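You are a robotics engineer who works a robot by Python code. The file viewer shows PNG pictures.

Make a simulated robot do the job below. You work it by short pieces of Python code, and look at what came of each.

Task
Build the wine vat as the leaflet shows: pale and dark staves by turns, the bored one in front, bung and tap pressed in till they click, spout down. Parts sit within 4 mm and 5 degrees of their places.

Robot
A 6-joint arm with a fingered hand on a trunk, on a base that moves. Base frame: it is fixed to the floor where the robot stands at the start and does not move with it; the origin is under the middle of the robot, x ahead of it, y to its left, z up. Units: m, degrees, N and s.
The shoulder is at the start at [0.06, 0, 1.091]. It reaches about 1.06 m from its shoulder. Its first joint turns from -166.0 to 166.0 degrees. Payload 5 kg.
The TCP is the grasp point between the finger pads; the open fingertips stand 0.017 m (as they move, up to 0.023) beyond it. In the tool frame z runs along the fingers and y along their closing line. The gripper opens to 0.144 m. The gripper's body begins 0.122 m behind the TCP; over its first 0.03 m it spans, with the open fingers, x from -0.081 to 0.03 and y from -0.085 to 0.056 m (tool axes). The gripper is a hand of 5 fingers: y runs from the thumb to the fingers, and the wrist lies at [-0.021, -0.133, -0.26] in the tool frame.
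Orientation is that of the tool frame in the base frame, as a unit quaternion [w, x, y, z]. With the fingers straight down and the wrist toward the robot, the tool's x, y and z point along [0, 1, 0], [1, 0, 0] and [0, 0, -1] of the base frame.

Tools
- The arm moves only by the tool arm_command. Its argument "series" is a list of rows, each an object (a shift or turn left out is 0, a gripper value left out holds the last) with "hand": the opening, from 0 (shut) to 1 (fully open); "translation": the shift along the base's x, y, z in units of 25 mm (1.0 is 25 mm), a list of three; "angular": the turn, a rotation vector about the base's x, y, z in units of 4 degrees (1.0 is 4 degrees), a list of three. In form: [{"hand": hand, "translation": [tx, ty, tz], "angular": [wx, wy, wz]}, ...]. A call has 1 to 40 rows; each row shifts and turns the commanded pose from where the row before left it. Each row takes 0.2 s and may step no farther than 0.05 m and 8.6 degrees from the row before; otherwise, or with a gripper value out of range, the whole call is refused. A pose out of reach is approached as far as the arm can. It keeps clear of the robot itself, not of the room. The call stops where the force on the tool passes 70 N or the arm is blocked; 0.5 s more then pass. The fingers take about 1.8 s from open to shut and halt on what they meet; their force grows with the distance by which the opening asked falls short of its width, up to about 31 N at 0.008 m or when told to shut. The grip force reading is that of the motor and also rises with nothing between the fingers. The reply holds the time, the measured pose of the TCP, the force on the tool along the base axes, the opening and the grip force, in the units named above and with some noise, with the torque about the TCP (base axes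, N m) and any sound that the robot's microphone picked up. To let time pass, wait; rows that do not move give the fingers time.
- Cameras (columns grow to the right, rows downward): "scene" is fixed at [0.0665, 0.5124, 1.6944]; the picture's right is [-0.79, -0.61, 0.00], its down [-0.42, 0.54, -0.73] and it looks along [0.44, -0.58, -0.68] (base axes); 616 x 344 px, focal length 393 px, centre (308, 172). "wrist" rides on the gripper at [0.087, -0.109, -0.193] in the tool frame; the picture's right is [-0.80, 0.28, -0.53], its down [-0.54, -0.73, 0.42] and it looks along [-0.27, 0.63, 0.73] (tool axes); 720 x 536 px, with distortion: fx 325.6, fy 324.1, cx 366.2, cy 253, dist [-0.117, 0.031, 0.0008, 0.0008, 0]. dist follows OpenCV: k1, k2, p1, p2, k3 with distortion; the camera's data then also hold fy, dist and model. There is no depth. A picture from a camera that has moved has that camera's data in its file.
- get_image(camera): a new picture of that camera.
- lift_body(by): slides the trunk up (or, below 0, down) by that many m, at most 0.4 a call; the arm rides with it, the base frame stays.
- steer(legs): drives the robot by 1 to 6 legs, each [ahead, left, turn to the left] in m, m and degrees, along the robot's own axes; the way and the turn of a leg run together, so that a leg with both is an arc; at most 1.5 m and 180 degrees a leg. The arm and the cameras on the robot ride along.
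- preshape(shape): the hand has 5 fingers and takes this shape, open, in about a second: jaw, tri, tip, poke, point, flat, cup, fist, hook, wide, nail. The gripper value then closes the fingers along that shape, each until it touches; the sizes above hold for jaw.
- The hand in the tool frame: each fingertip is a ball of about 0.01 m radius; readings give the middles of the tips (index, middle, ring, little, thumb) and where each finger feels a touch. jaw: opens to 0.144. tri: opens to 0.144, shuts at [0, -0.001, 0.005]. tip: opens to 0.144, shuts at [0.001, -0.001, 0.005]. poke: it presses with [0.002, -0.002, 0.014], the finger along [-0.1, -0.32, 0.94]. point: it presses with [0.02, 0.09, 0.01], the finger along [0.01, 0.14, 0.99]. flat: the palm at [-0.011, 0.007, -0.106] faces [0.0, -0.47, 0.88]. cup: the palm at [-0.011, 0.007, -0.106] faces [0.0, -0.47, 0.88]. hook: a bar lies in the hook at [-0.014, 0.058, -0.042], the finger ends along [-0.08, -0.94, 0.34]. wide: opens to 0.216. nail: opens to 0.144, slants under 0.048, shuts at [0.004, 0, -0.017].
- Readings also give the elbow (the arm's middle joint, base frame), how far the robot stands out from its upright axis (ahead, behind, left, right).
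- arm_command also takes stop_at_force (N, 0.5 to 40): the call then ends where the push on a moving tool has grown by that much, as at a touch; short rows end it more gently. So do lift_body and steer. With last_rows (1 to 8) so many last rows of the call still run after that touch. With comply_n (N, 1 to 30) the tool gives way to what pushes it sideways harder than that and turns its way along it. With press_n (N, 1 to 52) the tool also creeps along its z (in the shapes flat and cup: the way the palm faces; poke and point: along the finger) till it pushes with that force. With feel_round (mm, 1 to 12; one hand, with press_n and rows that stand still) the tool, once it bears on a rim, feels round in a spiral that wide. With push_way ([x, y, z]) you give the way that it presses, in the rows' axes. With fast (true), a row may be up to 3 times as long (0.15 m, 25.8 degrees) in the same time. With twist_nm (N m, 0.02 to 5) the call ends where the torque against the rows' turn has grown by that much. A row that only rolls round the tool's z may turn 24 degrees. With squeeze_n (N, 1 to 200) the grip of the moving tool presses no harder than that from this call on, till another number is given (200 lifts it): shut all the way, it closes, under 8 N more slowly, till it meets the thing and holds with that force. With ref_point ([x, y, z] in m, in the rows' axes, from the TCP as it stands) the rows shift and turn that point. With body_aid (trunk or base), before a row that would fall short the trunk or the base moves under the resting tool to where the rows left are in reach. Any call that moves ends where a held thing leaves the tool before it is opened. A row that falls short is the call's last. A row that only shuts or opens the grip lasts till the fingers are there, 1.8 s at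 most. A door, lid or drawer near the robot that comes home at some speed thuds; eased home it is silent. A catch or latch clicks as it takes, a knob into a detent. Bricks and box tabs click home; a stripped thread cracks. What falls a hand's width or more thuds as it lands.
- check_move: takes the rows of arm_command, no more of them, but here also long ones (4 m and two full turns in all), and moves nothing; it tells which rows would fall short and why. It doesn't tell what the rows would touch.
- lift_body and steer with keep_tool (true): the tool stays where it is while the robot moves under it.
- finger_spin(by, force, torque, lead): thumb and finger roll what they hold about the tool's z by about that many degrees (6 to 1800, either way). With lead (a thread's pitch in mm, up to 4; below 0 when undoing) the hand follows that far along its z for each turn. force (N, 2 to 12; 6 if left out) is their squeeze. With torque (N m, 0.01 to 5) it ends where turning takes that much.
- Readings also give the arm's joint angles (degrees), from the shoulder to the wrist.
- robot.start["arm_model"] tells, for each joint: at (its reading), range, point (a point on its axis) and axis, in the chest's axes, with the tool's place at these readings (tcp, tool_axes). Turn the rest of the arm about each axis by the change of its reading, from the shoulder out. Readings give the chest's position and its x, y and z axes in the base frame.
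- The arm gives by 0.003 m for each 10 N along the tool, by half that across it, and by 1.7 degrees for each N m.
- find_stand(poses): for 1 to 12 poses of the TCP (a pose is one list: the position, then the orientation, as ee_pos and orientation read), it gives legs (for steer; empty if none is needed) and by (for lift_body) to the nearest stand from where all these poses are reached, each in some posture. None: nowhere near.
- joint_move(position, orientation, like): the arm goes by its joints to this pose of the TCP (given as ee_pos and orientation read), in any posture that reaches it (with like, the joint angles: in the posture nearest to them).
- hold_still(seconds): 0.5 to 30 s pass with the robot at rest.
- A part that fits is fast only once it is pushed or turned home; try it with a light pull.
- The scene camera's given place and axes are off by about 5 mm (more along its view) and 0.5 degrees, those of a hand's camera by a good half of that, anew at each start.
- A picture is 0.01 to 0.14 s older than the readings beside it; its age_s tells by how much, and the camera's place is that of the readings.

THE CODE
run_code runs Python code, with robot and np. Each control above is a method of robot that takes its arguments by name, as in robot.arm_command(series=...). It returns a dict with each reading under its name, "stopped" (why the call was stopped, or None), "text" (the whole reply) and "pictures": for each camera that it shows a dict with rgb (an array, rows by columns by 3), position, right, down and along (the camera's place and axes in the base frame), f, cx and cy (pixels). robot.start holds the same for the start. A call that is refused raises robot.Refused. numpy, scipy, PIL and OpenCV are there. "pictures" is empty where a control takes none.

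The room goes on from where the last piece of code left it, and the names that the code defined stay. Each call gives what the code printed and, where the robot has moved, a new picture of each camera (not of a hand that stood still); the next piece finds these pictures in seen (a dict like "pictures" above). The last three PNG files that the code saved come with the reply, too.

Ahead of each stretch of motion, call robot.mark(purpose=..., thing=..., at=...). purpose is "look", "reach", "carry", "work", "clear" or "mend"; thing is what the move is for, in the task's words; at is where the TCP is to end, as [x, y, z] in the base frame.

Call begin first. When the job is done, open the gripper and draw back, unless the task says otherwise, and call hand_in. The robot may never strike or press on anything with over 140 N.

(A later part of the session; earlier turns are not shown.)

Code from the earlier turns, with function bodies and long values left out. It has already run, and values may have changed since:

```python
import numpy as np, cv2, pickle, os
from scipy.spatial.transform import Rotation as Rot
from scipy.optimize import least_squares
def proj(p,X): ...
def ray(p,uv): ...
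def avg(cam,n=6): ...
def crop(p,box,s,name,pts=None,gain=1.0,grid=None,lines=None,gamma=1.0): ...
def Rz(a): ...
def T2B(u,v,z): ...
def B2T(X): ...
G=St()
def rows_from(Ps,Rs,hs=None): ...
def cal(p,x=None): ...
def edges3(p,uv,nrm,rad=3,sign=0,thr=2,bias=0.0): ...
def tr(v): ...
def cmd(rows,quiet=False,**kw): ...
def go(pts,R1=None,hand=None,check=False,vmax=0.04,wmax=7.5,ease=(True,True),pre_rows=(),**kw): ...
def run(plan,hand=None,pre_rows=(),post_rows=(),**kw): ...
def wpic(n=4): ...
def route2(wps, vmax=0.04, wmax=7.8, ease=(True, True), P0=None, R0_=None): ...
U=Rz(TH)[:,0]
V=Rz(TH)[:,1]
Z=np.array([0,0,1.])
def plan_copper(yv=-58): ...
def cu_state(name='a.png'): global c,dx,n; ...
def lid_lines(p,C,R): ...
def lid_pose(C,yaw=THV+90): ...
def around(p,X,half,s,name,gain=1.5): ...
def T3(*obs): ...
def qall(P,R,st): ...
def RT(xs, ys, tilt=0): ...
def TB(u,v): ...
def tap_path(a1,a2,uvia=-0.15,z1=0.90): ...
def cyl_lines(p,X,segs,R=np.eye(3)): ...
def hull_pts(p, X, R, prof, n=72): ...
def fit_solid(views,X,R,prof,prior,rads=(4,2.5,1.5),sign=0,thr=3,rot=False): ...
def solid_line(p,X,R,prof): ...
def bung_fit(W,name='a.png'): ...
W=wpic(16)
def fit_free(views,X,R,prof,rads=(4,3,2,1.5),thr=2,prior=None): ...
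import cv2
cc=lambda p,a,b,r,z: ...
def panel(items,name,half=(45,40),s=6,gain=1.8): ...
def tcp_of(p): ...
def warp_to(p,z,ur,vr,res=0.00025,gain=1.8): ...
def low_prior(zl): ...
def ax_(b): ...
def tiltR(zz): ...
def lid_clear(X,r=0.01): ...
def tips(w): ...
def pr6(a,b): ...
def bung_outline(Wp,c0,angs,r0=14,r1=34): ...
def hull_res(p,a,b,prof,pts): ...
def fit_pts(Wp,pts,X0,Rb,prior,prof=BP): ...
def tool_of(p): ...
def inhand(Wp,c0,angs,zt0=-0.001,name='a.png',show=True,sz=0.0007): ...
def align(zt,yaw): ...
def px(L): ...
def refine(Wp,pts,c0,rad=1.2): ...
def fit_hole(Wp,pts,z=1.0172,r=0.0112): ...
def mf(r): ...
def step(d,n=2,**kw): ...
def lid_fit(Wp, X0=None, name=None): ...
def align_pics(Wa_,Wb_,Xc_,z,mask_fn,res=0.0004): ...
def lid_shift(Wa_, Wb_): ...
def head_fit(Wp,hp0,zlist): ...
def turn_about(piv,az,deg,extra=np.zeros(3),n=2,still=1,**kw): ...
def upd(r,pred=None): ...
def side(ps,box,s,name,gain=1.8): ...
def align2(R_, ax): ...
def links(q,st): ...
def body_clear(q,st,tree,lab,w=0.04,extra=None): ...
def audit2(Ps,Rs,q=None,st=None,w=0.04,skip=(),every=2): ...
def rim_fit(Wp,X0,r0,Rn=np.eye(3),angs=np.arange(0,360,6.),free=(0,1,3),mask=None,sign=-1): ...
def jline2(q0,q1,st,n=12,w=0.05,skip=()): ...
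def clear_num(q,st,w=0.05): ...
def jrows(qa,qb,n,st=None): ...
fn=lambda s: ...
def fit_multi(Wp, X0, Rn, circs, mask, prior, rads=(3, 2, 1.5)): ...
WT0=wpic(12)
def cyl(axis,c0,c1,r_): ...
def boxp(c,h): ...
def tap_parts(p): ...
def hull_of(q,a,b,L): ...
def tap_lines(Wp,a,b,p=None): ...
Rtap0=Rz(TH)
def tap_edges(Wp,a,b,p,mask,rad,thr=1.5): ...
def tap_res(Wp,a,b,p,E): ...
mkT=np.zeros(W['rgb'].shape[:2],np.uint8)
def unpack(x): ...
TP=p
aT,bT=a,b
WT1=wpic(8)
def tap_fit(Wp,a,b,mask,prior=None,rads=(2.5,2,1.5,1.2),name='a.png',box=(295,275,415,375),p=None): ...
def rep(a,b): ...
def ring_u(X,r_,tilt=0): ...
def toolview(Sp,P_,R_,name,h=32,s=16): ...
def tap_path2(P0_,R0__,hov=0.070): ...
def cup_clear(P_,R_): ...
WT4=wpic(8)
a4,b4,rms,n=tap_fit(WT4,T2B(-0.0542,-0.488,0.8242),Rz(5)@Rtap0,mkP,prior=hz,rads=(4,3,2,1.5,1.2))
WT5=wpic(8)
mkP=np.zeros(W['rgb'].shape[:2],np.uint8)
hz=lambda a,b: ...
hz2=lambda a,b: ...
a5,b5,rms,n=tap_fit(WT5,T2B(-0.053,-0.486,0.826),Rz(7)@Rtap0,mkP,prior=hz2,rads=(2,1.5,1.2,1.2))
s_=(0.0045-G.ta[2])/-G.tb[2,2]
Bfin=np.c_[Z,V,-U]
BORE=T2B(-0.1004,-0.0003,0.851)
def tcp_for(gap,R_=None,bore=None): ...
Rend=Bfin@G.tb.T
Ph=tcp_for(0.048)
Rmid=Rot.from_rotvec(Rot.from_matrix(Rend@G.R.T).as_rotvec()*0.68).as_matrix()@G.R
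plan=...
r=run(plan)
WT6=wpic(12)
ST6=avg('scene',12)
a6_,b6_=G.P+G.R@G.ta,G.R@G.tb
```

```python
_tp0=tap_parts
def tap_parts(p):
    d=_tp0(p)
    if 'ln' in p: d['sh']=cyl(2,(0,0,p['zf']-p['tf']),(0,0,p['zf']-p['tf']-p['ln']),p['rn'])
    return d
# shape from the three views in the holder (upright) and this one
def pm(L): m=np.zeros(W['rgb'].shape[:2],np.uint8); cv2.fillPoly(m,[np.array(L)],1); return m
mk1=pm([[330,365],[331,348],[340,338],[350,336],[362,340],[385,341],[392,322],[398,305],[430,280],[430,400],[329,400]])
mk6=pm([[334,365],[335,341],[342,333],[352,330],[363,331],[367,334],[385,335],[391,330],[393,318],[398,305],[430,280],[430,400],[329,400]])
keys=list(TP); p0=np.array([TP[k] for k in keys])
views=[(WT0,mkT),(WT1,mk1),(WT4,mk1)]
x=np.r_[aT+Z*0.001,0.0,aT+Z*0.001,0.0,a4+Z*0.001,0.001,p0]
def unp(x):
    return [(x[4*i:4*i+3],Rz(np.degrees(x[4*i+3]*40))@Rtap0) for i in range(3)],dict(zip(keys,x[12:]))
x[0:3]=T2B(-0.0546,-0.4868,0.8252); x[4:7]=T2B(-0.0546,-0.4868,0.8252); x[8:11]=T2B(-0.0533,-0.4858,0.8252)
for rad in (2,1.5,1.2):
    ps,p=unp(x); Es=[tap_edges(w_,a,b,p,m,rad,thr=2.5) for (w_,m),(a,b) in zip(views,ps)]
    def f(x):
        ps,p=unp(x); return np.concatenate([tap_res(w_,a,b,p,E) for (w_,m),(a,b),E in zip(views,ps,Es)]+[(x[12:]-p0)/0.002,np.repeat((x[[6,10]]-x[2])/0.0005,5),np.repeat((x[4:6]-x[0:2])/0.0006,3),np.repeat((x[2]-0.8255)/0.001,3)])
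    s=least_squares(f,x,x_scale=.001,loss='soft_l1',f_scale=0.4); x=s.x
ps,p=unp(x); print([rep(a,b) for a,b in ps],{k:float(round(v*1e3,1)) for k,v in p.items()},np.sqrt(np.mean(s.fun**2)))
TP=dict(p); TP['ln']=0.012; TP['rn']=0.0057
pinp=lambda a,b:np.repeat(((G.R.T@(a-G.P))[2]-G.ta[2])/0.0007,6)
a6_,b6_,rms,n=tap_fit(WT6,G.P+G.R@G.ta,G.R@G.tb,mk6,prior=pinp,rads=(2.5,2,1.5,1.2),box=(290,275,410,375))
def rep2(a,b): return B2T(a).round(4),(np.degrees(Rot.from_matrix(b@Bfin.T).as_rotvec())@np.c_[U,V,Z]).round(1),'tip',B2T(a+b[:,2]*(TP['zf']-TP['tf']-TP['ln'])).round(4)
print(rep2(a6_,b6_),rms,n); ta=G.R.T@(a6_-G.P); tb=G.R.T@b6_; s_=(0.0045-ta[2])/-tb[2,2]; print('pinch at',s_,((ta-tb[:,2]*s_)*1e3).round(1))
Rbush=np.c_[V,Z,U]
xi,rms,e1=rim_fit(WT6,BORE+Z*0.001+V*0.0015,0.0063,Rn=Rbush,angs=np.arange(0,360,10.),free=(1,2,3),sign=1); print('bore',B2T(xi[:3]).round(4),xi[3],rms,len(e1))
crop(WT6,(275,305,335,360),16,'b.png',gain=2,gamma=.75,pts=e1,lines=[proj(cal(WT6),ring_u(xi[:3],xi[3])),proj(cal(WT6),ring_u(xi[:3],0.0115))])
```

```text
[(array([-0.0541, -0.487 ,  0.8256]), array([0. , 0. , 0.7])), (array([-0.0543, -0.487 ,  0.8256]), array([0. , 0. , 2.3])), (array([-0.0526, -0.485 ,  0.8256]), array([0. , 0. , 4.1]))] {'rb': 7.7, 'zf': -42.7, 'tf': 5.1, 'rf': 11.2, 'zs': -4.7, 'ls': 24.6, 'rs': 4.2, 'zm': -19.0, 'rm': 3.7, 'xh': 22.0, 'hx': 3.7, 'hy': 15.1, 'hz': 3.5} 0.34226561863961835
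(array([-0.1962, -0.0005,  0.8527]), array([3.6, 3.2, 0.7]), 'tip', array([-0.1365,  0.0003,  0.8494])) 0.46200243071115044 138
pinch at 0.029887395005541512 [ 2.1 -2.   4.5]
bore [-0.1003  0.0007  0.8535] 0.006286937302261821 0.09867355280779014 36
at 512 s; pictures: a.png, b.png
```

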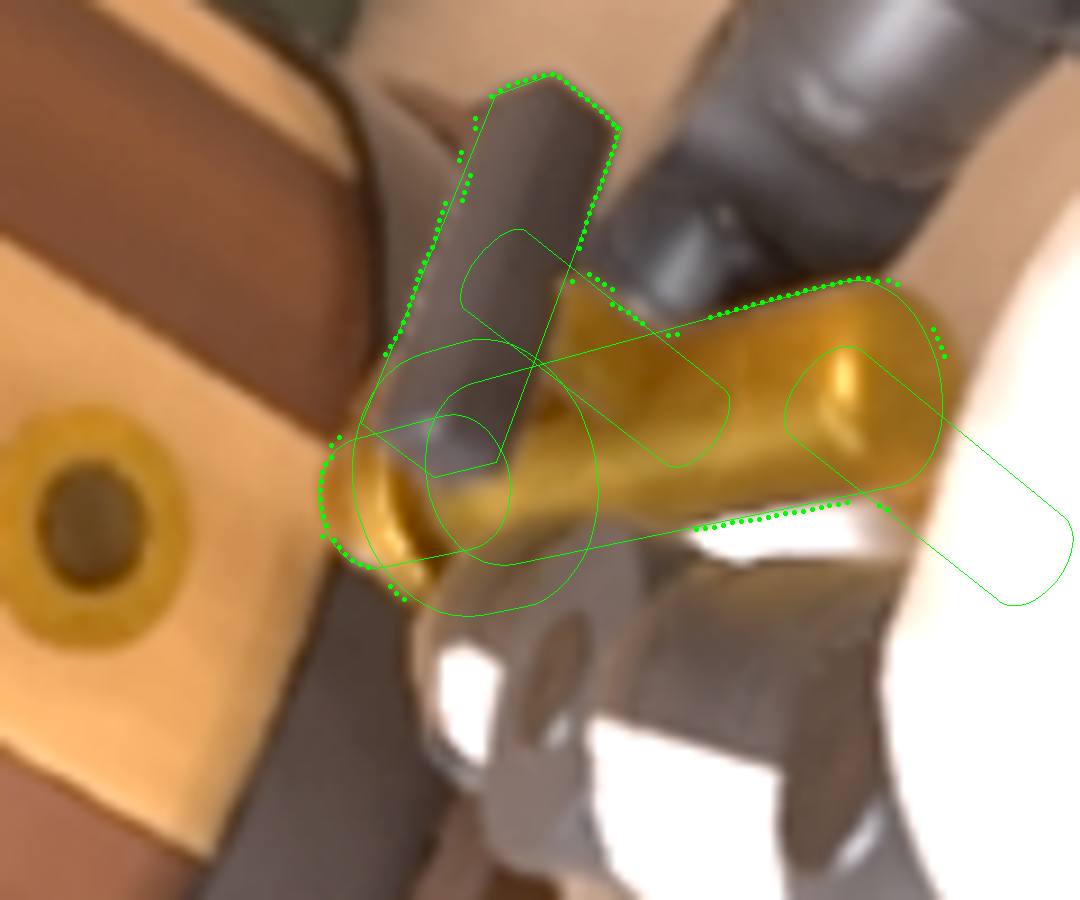

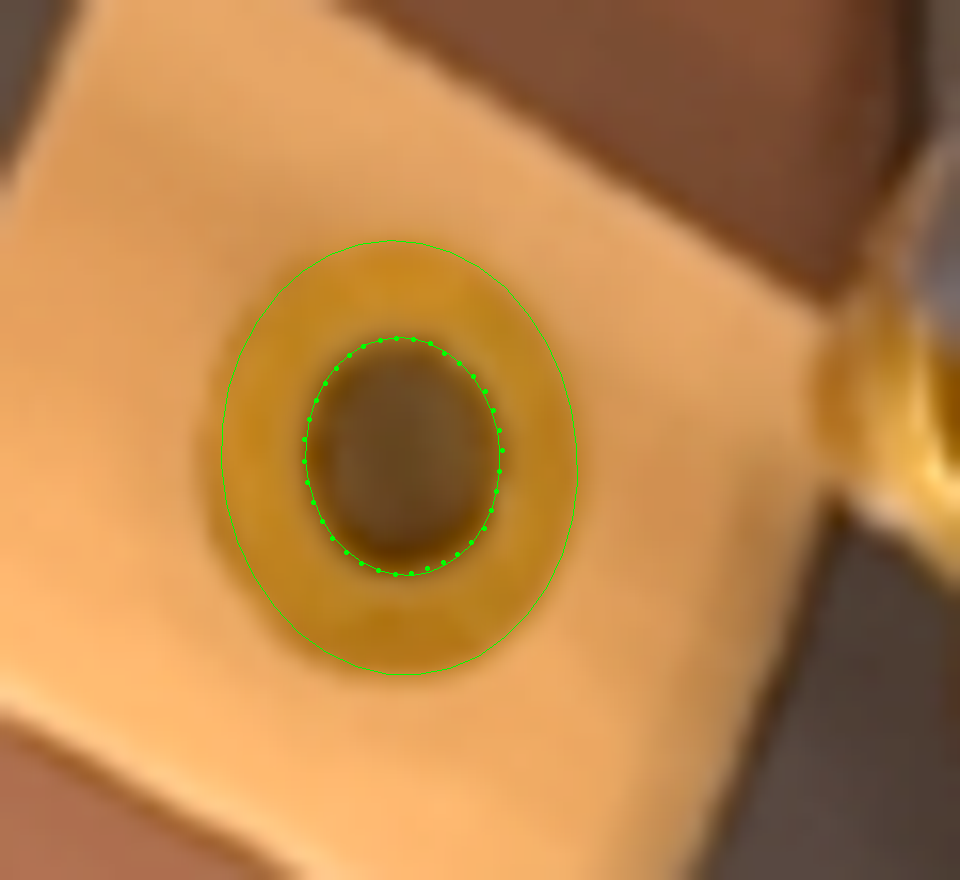

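```python
def px9(L): return np.array([[x/9+289.5,y/9+274.5] for x,y in L])
Eh=dict(bar=px9([(560,80),(585,103),(605,122),(607,160),(596,195),(578,255),(558,310),(543,360),(525,415),(512,452),(490,479),(465,486),(432,481),(412,462),(392,441),(387,400),(402,350),(422,290),(442,225),(466,150),(495,96),(525,82)]),
 body=px9([(690,323),(740,305),(800,288),(850,278),(900,285),(935,310),(957,350),(700,527),(760,514),(820,503),(860,497)]),
 fl=px9([(372,377),(358,405),(350,435),(374,566),(395,590),(412,602)]),sh=px9([(335,449),(324,475),(322,500),(329,529),(345,550)]),stem=px9([(592,277),(612,292),(632,310)]))
def refine_parts(Wp,a,b,p,Eh,rad=1.2):
    q=cal(Wp); o={}
    for k,L in tap_parts(p).items():
        if k not in Eh: continue
        uv,h=hull_of(q,a,b,L); i=(Eh[k]@h.equations[:,:2].T+h.equations[:,2]).argmax(1)
        e,ok,g=edges3(Wp,Eh[k],h.equations[i,:2],rad=rad,sign=0,thr=1.5); o[k]=np.where(ok[:,None]&(np.linalg.norm(e-Eh[k],axis=1)<0.8)[:,None],e,Eh[k])
    return o
Er=refine_parts(WT6,a6_,b6_,TP,Eh)
kk=list(TP); pv=np.array([TP[k] for k in kk]); sg=np.array([0.002 if k in('ln',) else 0.0007 if k in ('rn','tf','zf') else 0.0003 for k in kk])
for zt0 in (-0.002,0,0.002):
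    mk=lambda x:(x[:3],Rot.from_rotvec(x[3:6]*40).as_matrix()@Bfin,dict(zip(kk,x[6:])))
    def f(x):
        a,b,p=mk(x); return np.r_[tap_res(WT6,a,b,p,Er),(x[6:]-pv)/sg*0.4,np.repeat(((G.R.T@(a-G.P))[2]-G.ta[2]-zt0)/0.0002,6)]
    s=least_squares(f,np.r_[a6_,0,0,0,pv],x_scale=.001,loss='soft_l1',f_scale=0.5); a,b,p=mk(s.x)
    ta=G.R.T@(a-G.P); tb=G.R.T@b; s_=(0.0045-ta[2])/-tb[2,2]; tip=a+b[:,2]*(p['zf']-p['tf']-p['ln'])
    print(zt0,B2T(a).round(4),(np.degrees(Rot.from_matrix(b@Bfin.T).as_rotvec())@np.c_[U,V,Z]).round(1),'tip',B2T(tip).round(4),'pinch',((ta-tb[:,2]*s_)*1e3).round(1),{k:round(p[k]*1e3,1) for k in ('ln','rn','zf','tf','hy')},np.sqrt(np.mean(s.fun**2)).round(2))
    if zt0==0: aH,bH,pH=a,b,p
crop(WT6,(290,275,410,375),9,'a.png',gain=2,gamma=.75,lines=tap_lines(WT6,aH,bH,pH),pts=np.concatenate(list(Er.values())))
crop(ST6,(338,182,382,220),24,'b.png',gain=1.6,gamma=.75,lines=tap_lines(ST6,aH,bH,pH)+[proj(cal(ST6),ring_u(xi[:3],0.0115))],grid=5)
```

```text
-0.002 [-0.1981 -0.0002  0.8528] [1.  0.8 1.7] tip [-0.1399  0.0015  0.852 ] pinch [ 3.4 -3.   4.5] {'ln': np.float64(9.5), 'rn': np.float64(5.8), 'zf': np.float64(-43.1), 'tf': np.float64(5.5), 'hy': np.float64(15.1)} 0.3
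0 [-0.1964 -0.0013  0.8513] [1.  0.6 1.9] tip [-0.138   0.0006  0.8507] pinch [ 2.  -1.8  4.5] {'ln': np.float64(9.5), 'rn': np.float64(5.8), 'zf': np.float64(-43.3), 'tf': np.float64(5.6), 'hy': np.float64(15.2)} 0.34
0.002 [-0.1947 -0.0024  0.8497] [0.9 0.4 2. ] tip [-0.1359 -0.0004  0.8493] pinch [ 0.6 -0.6  4.5] {'ln': np.float64(9.6), 'rn': np.float64(5.8), 'zf': np.float64(-43.5), 'tf': np.float64(5.8), 'hy': np.float64(15.3)} 0.38
at 512 s; pictures: a.png, b.png
```

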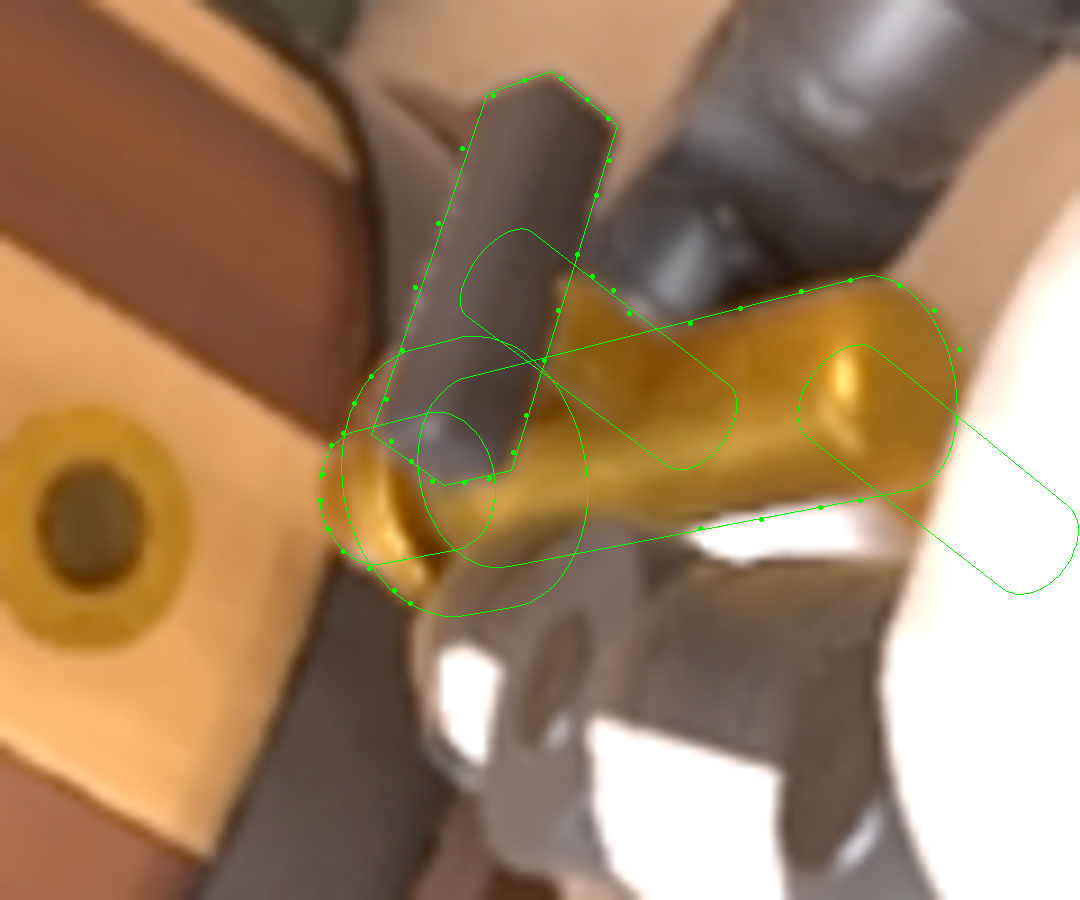

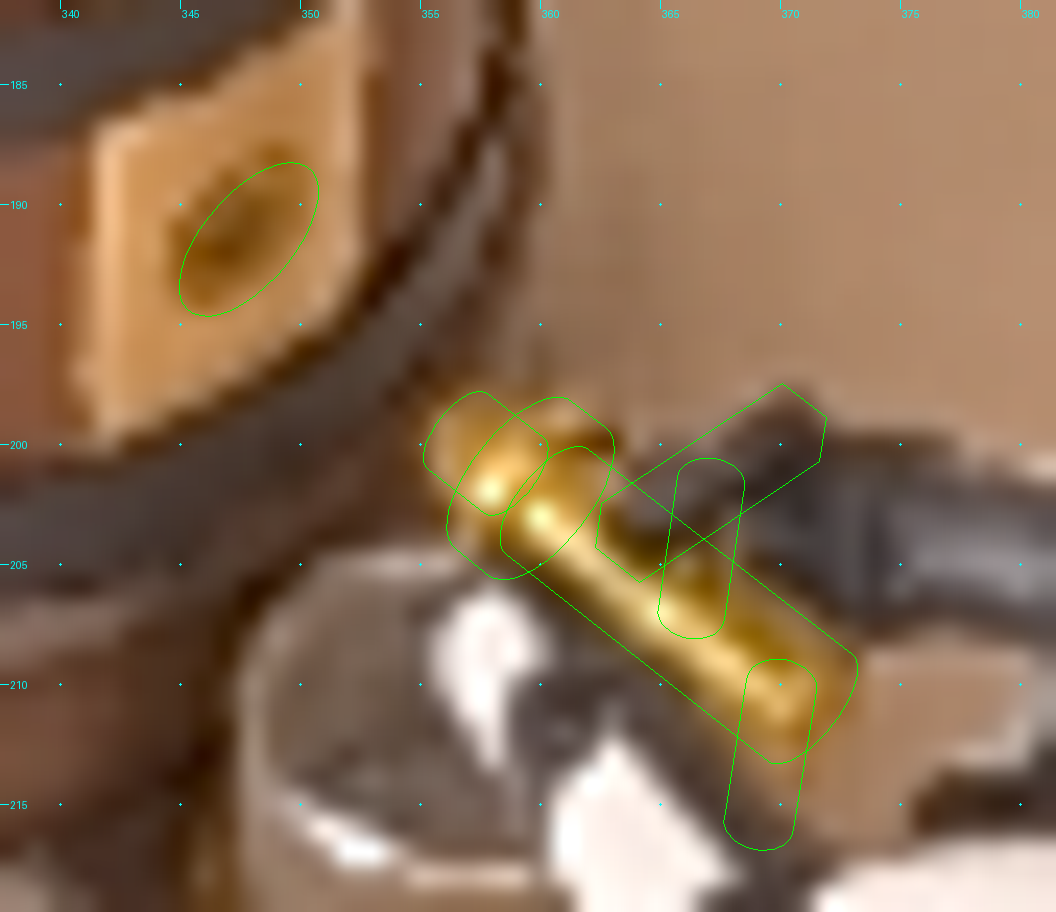

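```python
TP=dict(pH); LT=-(TP['zf']-TP['tf']-TP['ln']); print(LT)
dray=(aH-WT6['position']); dray/=np.linalg.norm(dray)
aH2=aH-dray*0.0012
G.ta=G.R.T@(aH2-G.P); G.tb=G.R.T@bH; G.tip=G.ta-G.tb[:,2]*LT
BORE=T2B(-0.0995,0.0003,0.8531)
Bt=Rot.from_rotvec(V*np.radians(1.5)).as_matrix()@Rz(-0.2)@Bfin
Rend=Bt@G.tb.T; AXI=-Bt[:,2]
P1=BORE-AXI*0.0035-Rend@G.tip; print(B2T(P1),cup_clear(P1+U*0.018,Rend))
robot.mark(purpose='carry',thing='tap',at=[float(x) for x in P1+AXI*0.013])
r=go([P1],R1=Rend,vmax=0.012); assert not r['stopped']; print(r['fingertips'],r.get('touch'))
WT7=wpic(12); ST7=avg('scene',12)
a7_,b7_=G.P+G.R@G.ta,G.R@G.tb
crop(WT7,(300,295,360,355),16,'a.png',gain=2,gamma=.75,grid=10)
crop(WT7,(290,275,410,375),9,'b.png',gain=2,gamma=.75,lines=tap_lines(WT7,a7_,b7_)+[proj(cal(WT7),ring_u(BORE,0.0115)),proj(cal(WT7),ring_u(BORE,0.0063))])
crop(ST7,(338,182,382,220),24,'c.png',gain=1.6,gamma=.75,lines=tap_lines(ST7,a7_,b7_)+[proj(cal(ST7),ring_u(BORE,0.0115))])
```

```text
0.05846641048693041
[-0.1356 -0.0018  0.8524] [14. 25. 16. 25. 38. 62.]
t 513.1 stop None T [-0.1353 -0.0017  0.8524] F [0.8, 0.6, -0.9]  M [-0.01, -0.03, 0.03] w 0.0104 ff 15.0 q [-29, 60, 0, 114, 112, -90, 102]
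   err mm [ 0.3 -0.   0. ] deg [ 0.02 -0.06  0.09] rows 5
[[0.0021, 0.0116, 0.0052], [-0.0119, -0.0032, -0.0834], [-0.0362, -0.0059, -0.0928], [-0.0518, -0.0072, -0.1], [0.0008, -0.0186, 0.0037]] [[0.0024, 0.004, 0.0046], None, None, None, [0.0029, -0.0107, 0.0029]]
at 513 s; pictures: scene, wrist, a.png, b.png, c.png
```

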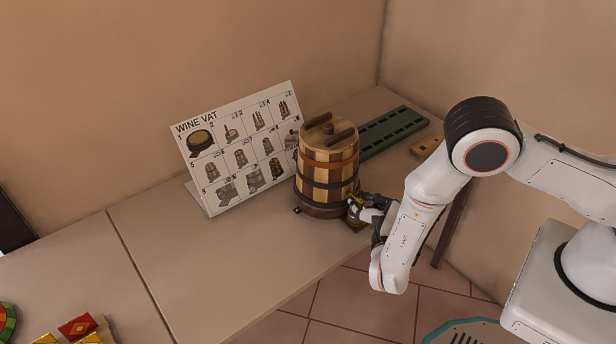

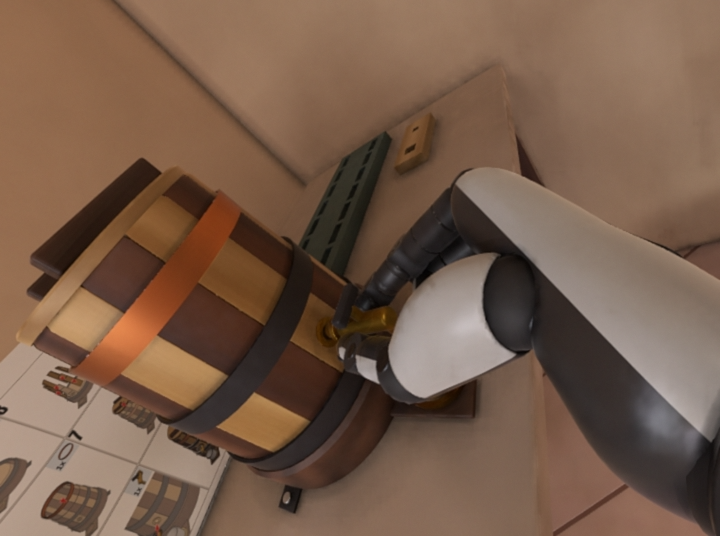

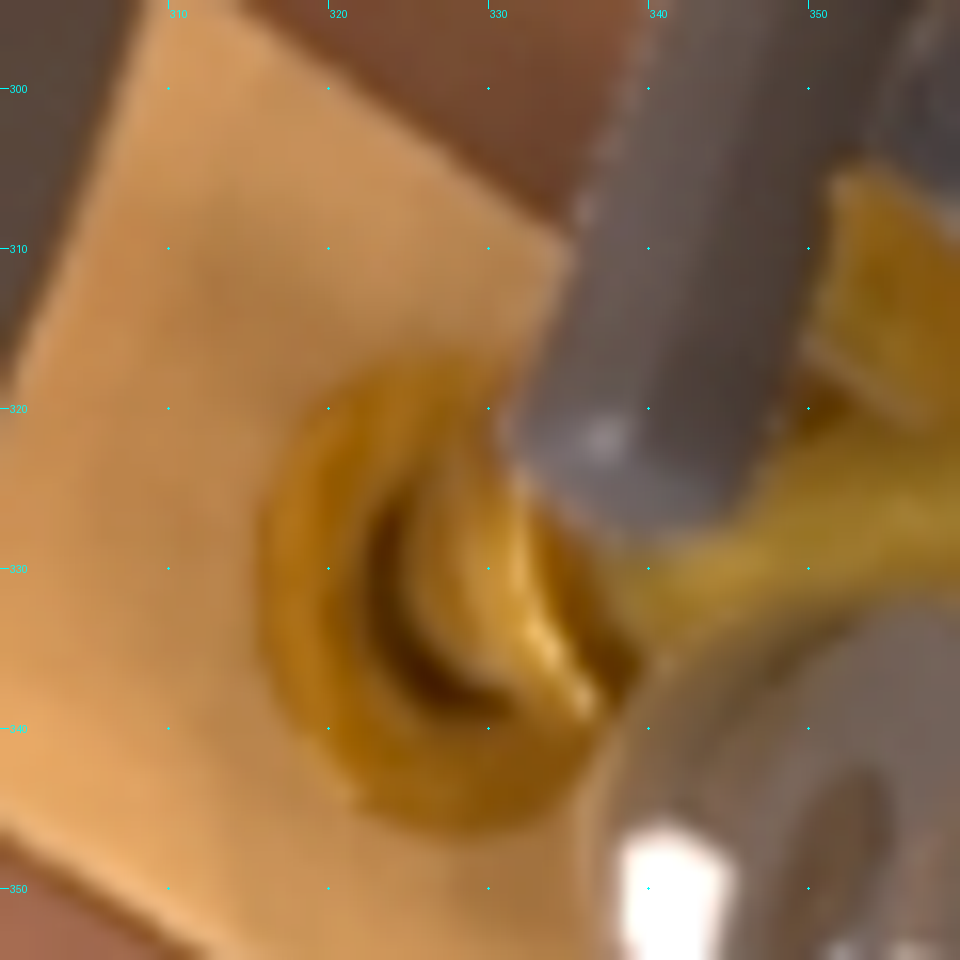

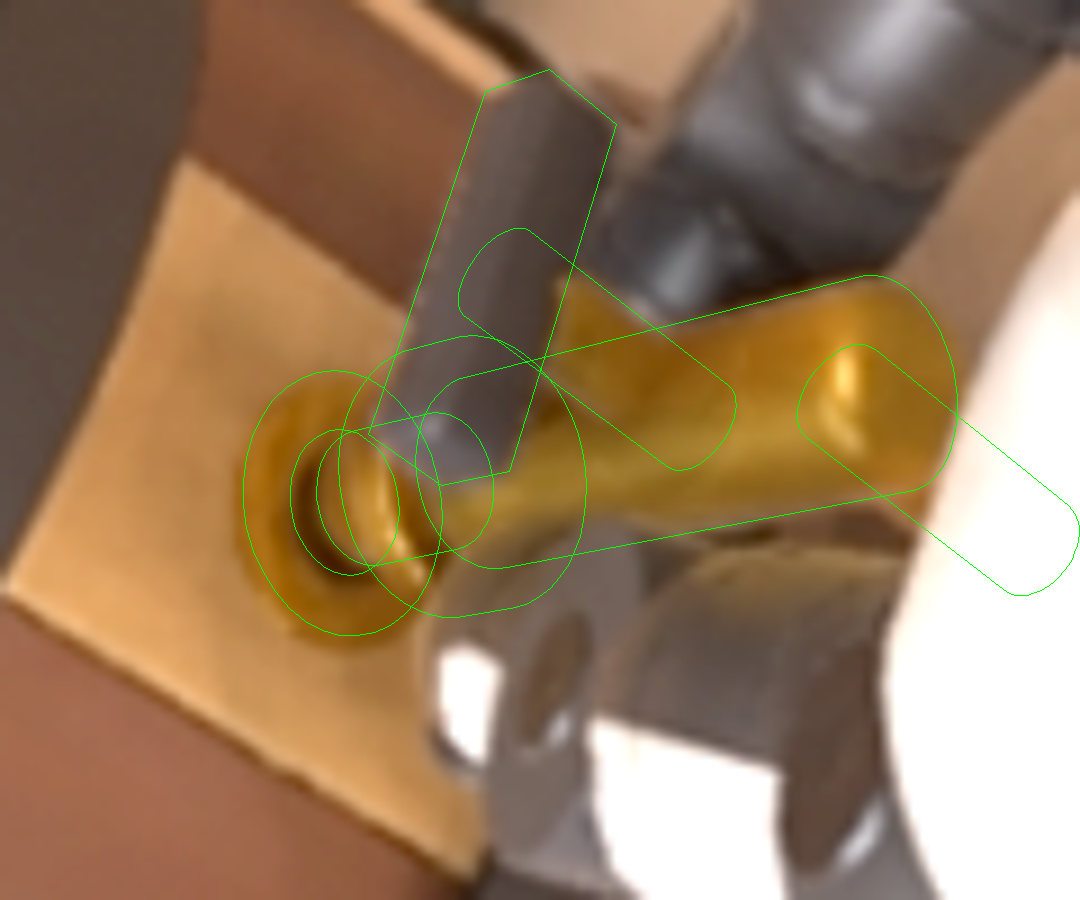

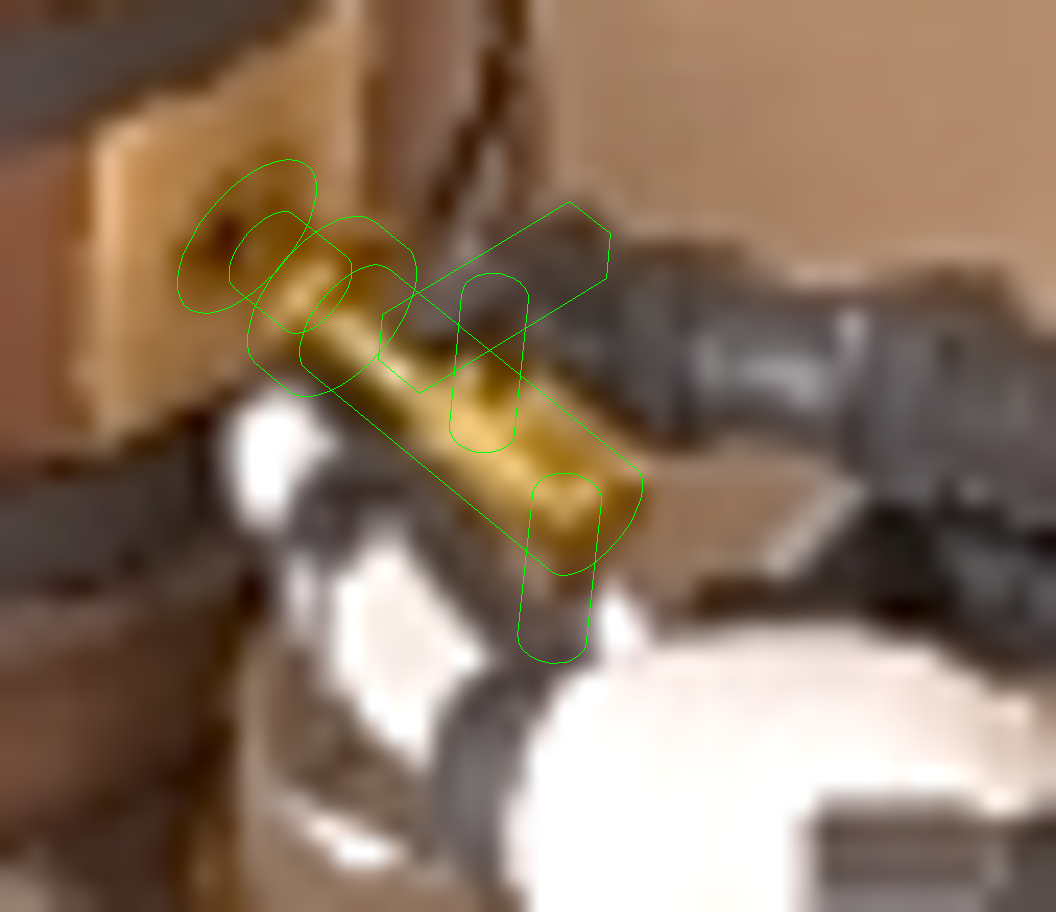

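```python
def px16(L): return np.array([[x/16+299.5,y/16+294.5] for x,y in L])
def fit_on_u(Wp,pts,u_,r_,sign):
    c0=np.array([330,331.]); nr=pts-c0; nr/=np.linalg.norm(nr,axis=1)[:,None]
    e,ok,g=edges3(Wp,pts,nr,rad=1.0,sign=sign,thr=1); e=e[ok]; q=cal(Wp); X=[]
    for p_ in e:
        d=ray(q,p_); t=(u_-B2T(q['position'])[0])/(d@U); X.append(B2T(q['position']+d*t)[1:])
    X=np.array(X); s=least_squares(lambda c:np.linalg.norm(X-c,axis=1)-r_,[0,0.853],x_scale=1e-3); return s.x,(s.fun*1e3).round(2)
cb,res=fit_on_u(WT7,px16([(392,478),(372,515),(363,560),(364,605),(376,650),(398,688),(428,712),(465,722)]),-0.0995,0.0063,1); print('bore',cb.round(4),res)
tipw=G.P+G.R@G.tip; 
ct,res=fit_on_u(WT7,px16([(412,505),(405,545),(407,590),(420,630),(442,660),(470,680)]),B2T(tipw)[0],TP['rn'],-1); print('tip',B2T(tipw).round(4),ct.round(4),res)
```

```text
bore [0.001  0.8524] [ 0.1  -0.02 -0.11 -0.17  0.11  0.12  0.12 -0.18]
tip [-0.1027  0.0004  0.8532] [0.0005 0.8531] [-0.25  0.13  0.14  0.07 -0.1  -0.09]
at 513 s; pictures: none, as the robot has not moved
```

```python
P7=G.P.copy(); BORE=T2B(-0.0995,0.0010,0.8524)
robot.mark(purpose='work',thing='tap',at=[float(x) for x in P7+AXI*0.013])
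rows=[{'translation':tr(V*0.0005-Z*0.0006+AXI*0.001)}]+[{'translation':tr(AXI*0.0015)}]*9
r=cmd(rows,stop_at_force=4); print('moved',((G.P-P7)@np.c_[U,V,Z]*1e3).round(1),r['fingertips'],r.get('touch'))
WT8=wpic(8); ST8=avg('scene',8)
crop(WT8,(290,275,410,375),9,'a.png',gain=2,gamma=.75,lines=tap_lines(WT8,G.P+G.R@G.ta,G.R@G.tb))
crop(WT8,(300,295,360,355),16,'b.png',gain=2,gamma=.75,grid=10)
```

```text
t 515.4 stop None T [-0.1211 -0.0013  0.8519] F [-0.7, 0.5, -2.1]  M [-0.02, 0.0, -0.01] w 0.0103 ff 14.8 q [-28, 60, 0, 112, 111, -89, 101]
   err mm [-0.2  0.1  0.5] deg [-0.01 -0.03  0.05] rows 10
moved [14.2  0.5 -0.5] [[0.0021, 0.0116, 0.0052], [-0.0119, -0.0032, -0.0834], [-0.0362, -0.0059, -0.0928], [-0.0518, -0.0072, -0.1], [0.0008, -0.0186, 0.0037]] [[0.0017, 0.0039, 0.005], None, None, None, [0.0009, -0.0104, 0.0036]]
at 515 s; pictures: scene, wrist, a.png, b.png
```

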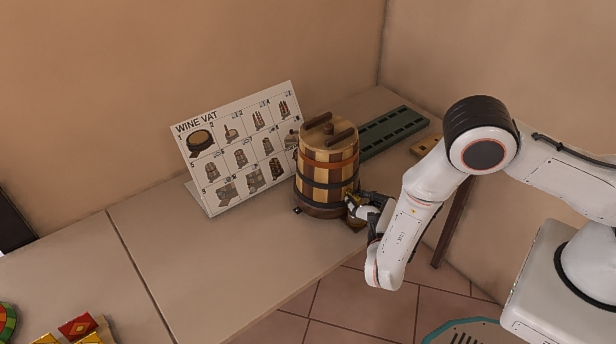

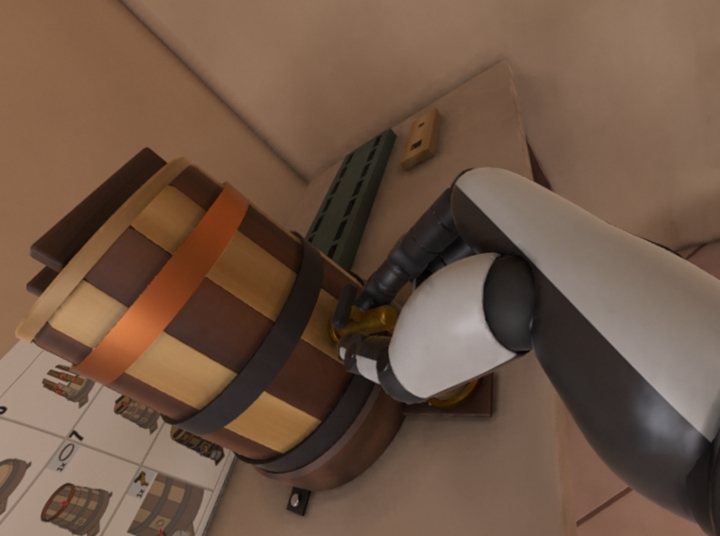

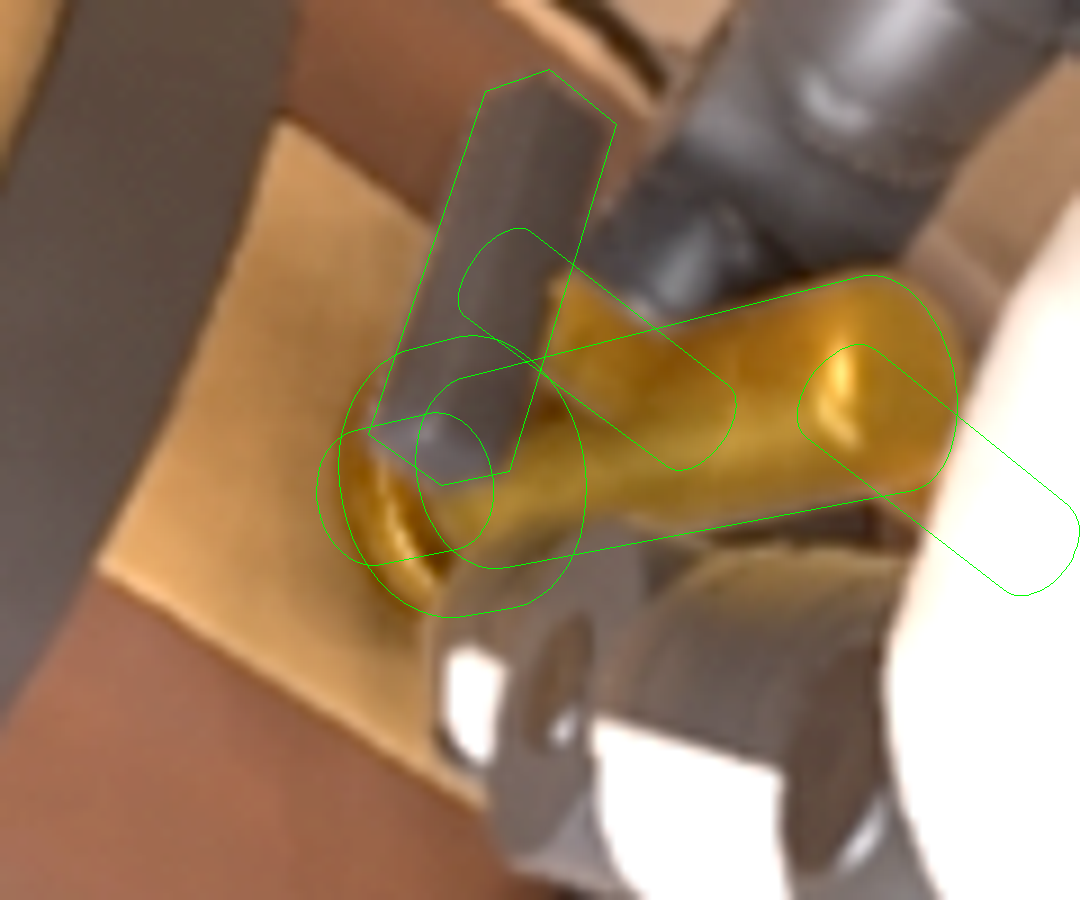

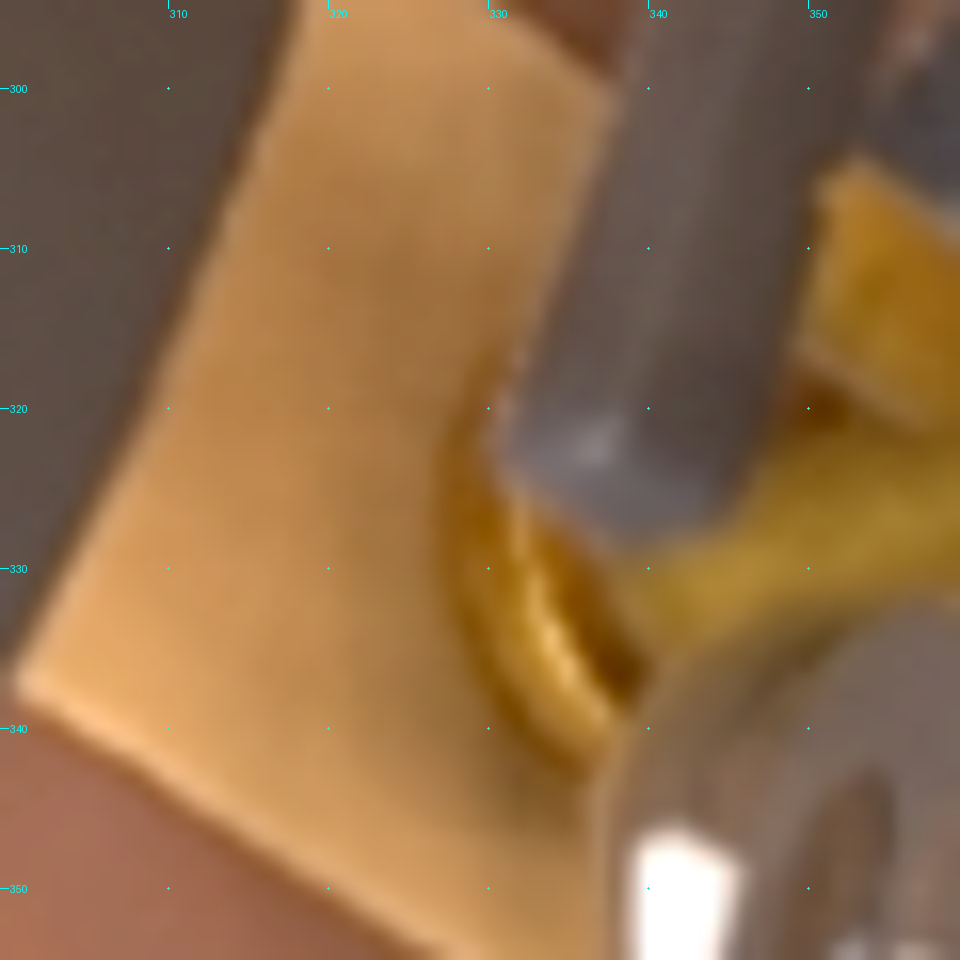

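```python
def lat(F): return (F-AXI*(F@AXI))*0.0002
F=np.array([0,0,-1.5])
for i in range(5):
    r,F=step(AXI*0.002+lat(F),n=1)
    print('   ',B2T(np.array(r['ee_pos'])).round(4),r['finger_force'],r['touch'][0],r['touch'][4])
    if 'click' in r['text'] or F@AXI<-14 or r['stopped']: break
WT9=wpic(4); ST9=avg('scene',8)
crop(WT9,(290,275,410,375),9,'a.png',gain=2,gamma=.75,lines=tap_lines(WT9,G.P+G.R@G.ta,G.R@G.tb))
crop(ST9,(335,178,382,220),22,'b.png',gain=1.6,gamma=.75)
```

```text
t 516.0 T [-0.1195 -0.0014  0.8517] F(uvz) [-1.7  0.1 -2.4] M [ 0.01  0.04 -0.04] w 0.0104 None  []
    [-0.1195 -0.0027  0.8513] 15.2 [0.0029, 0.0032, 0.0038] [0.001, -0.0117, 0.0034]
t 516.4 T [-0.1179 -0.0012  0.8511] F(uvz) [-2.3 -0.3 -1.7] M [-0.02 -0.04  0.  ] w 0.0106 None  []
    [-0.1186 -0.0012  0.8507] 15.1 [0.0026, 0.0045, 0.0056] [0.0012, -0.0099, 0.0033]
   EXTRA: ['heard: snap']
t 517.0 T [-0.1167 -0.0017  0.8507] F(uvz) [-3.   0.  -2.8] M [-0.01 -0.01  0.02] w 0.0104 None  []
    [-0.118  -0.0022  0.8504] 15.0 [0.0031, 0.0039, 0.005] [0.0018, -0.0107, 0.003]
t 517.5 T [-0.1158 -0.0019  0.8502] F(uvz) [-5.5  1.3 -1.4] M [-0.03 -0.01  0.05] w 0.0105 None  []
    [-0.1176 -0.0023  0.8503] 15.0 [0.003, 0.004, 0.005] [0.0026, -0.0112, 0.0038]
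t 518.0 T [-0.1152 -0.0017  0.8499] F(uvz) [-8.9  0.1  2. ] M [ 0.01 -0.01  0.02] w 0.0106 None  []
    [-0.1172 -0.0019  0.8493] 15.7 [0.0024, 0.0043, 0.0049] [0.0019, -0.0112, 0.0032]
at 518 s; pictures: scene, wrist, a.png, b.png
```

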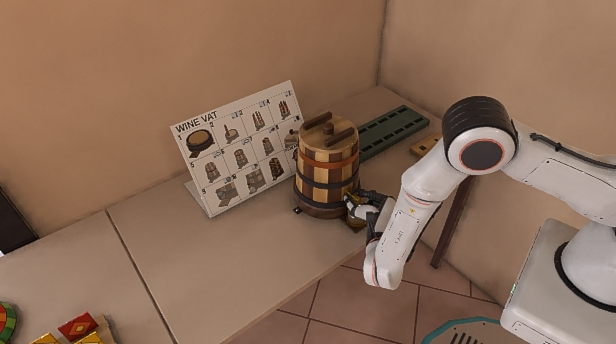

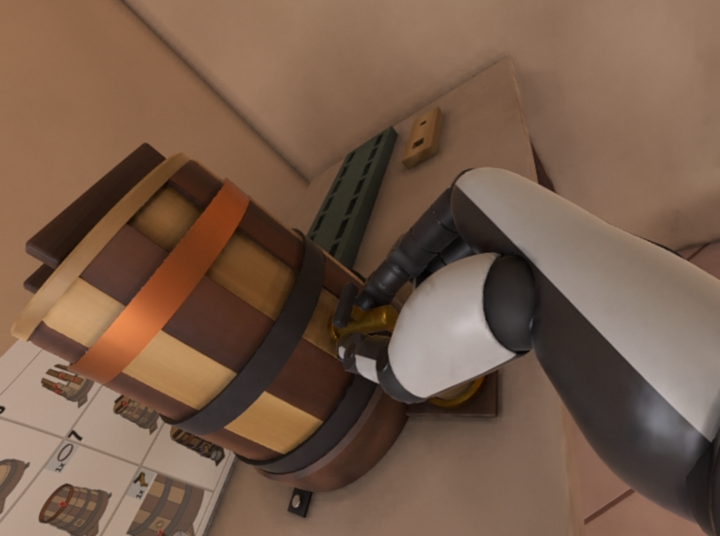

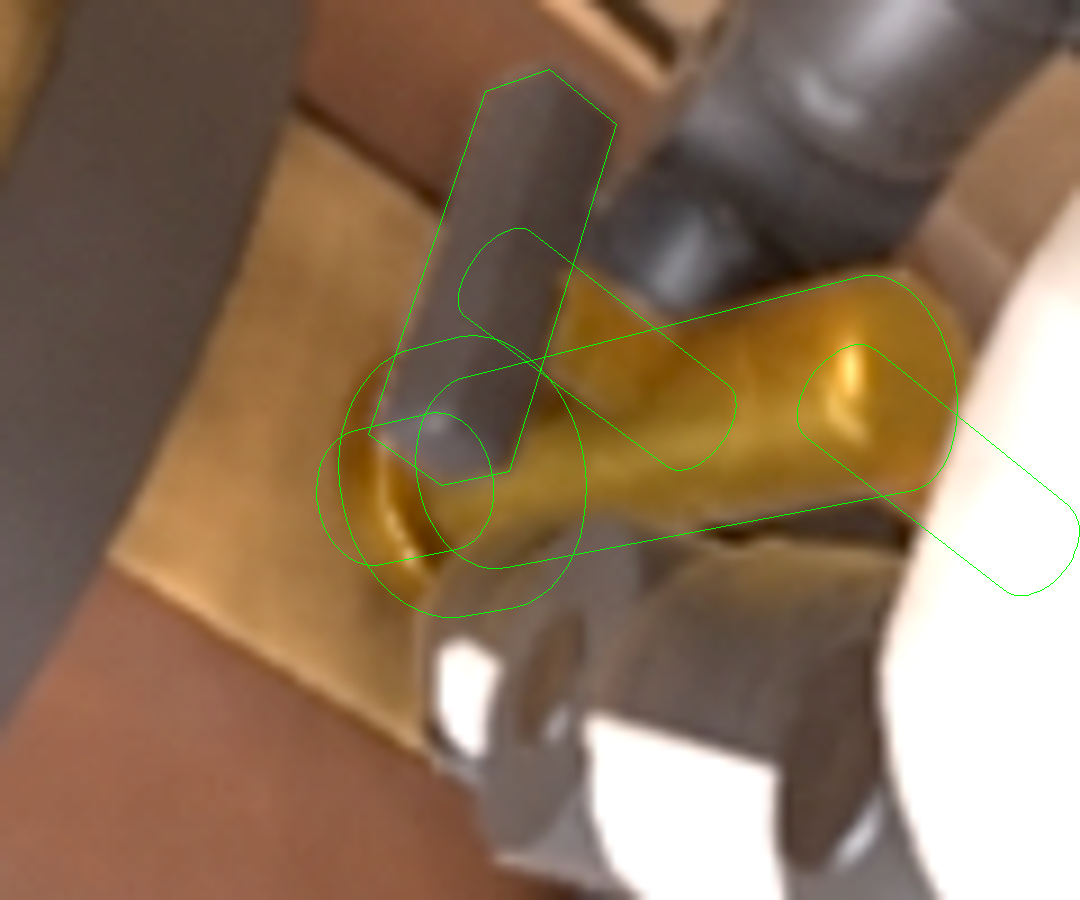

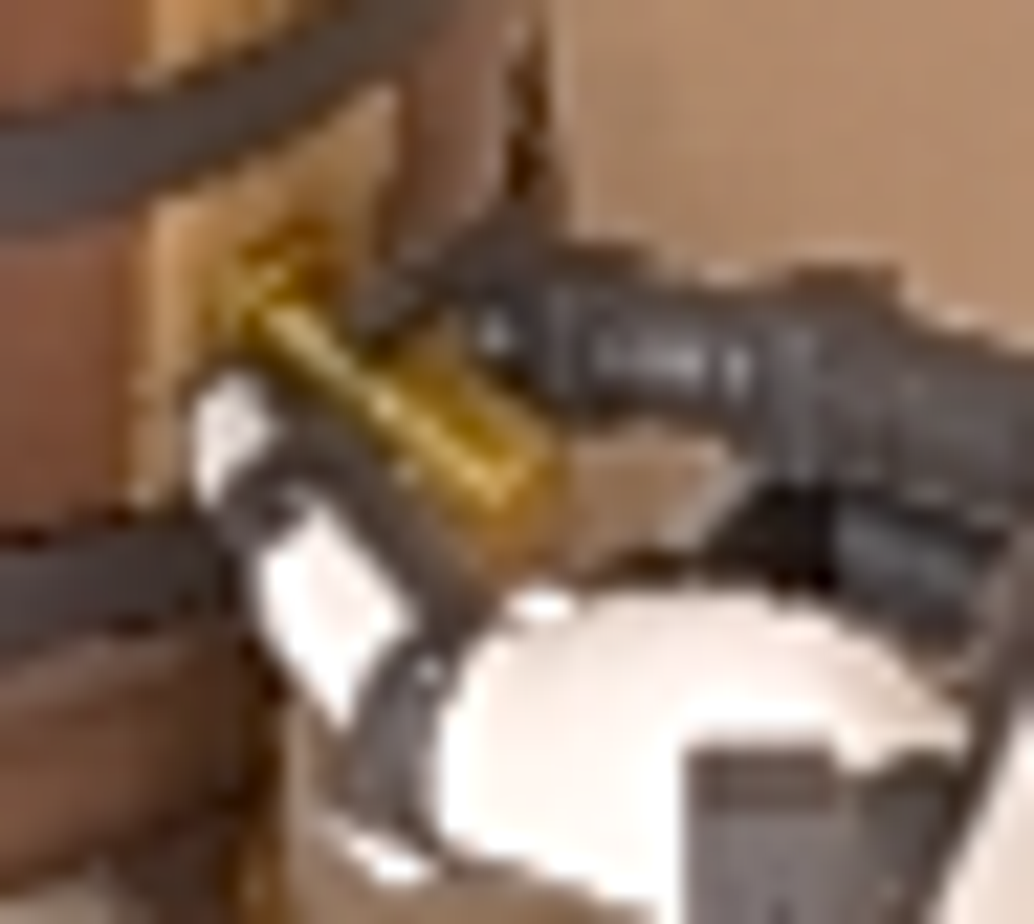

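```python
side([WT8,WT9],(10,130,350,440),2.6,'a.png',gain=1.7)
side([ST8,ST9],(290,105,375,220),9,'b.png',gain=1.5)
```

```text
at 518 s; pictures: a.png, b.png
```

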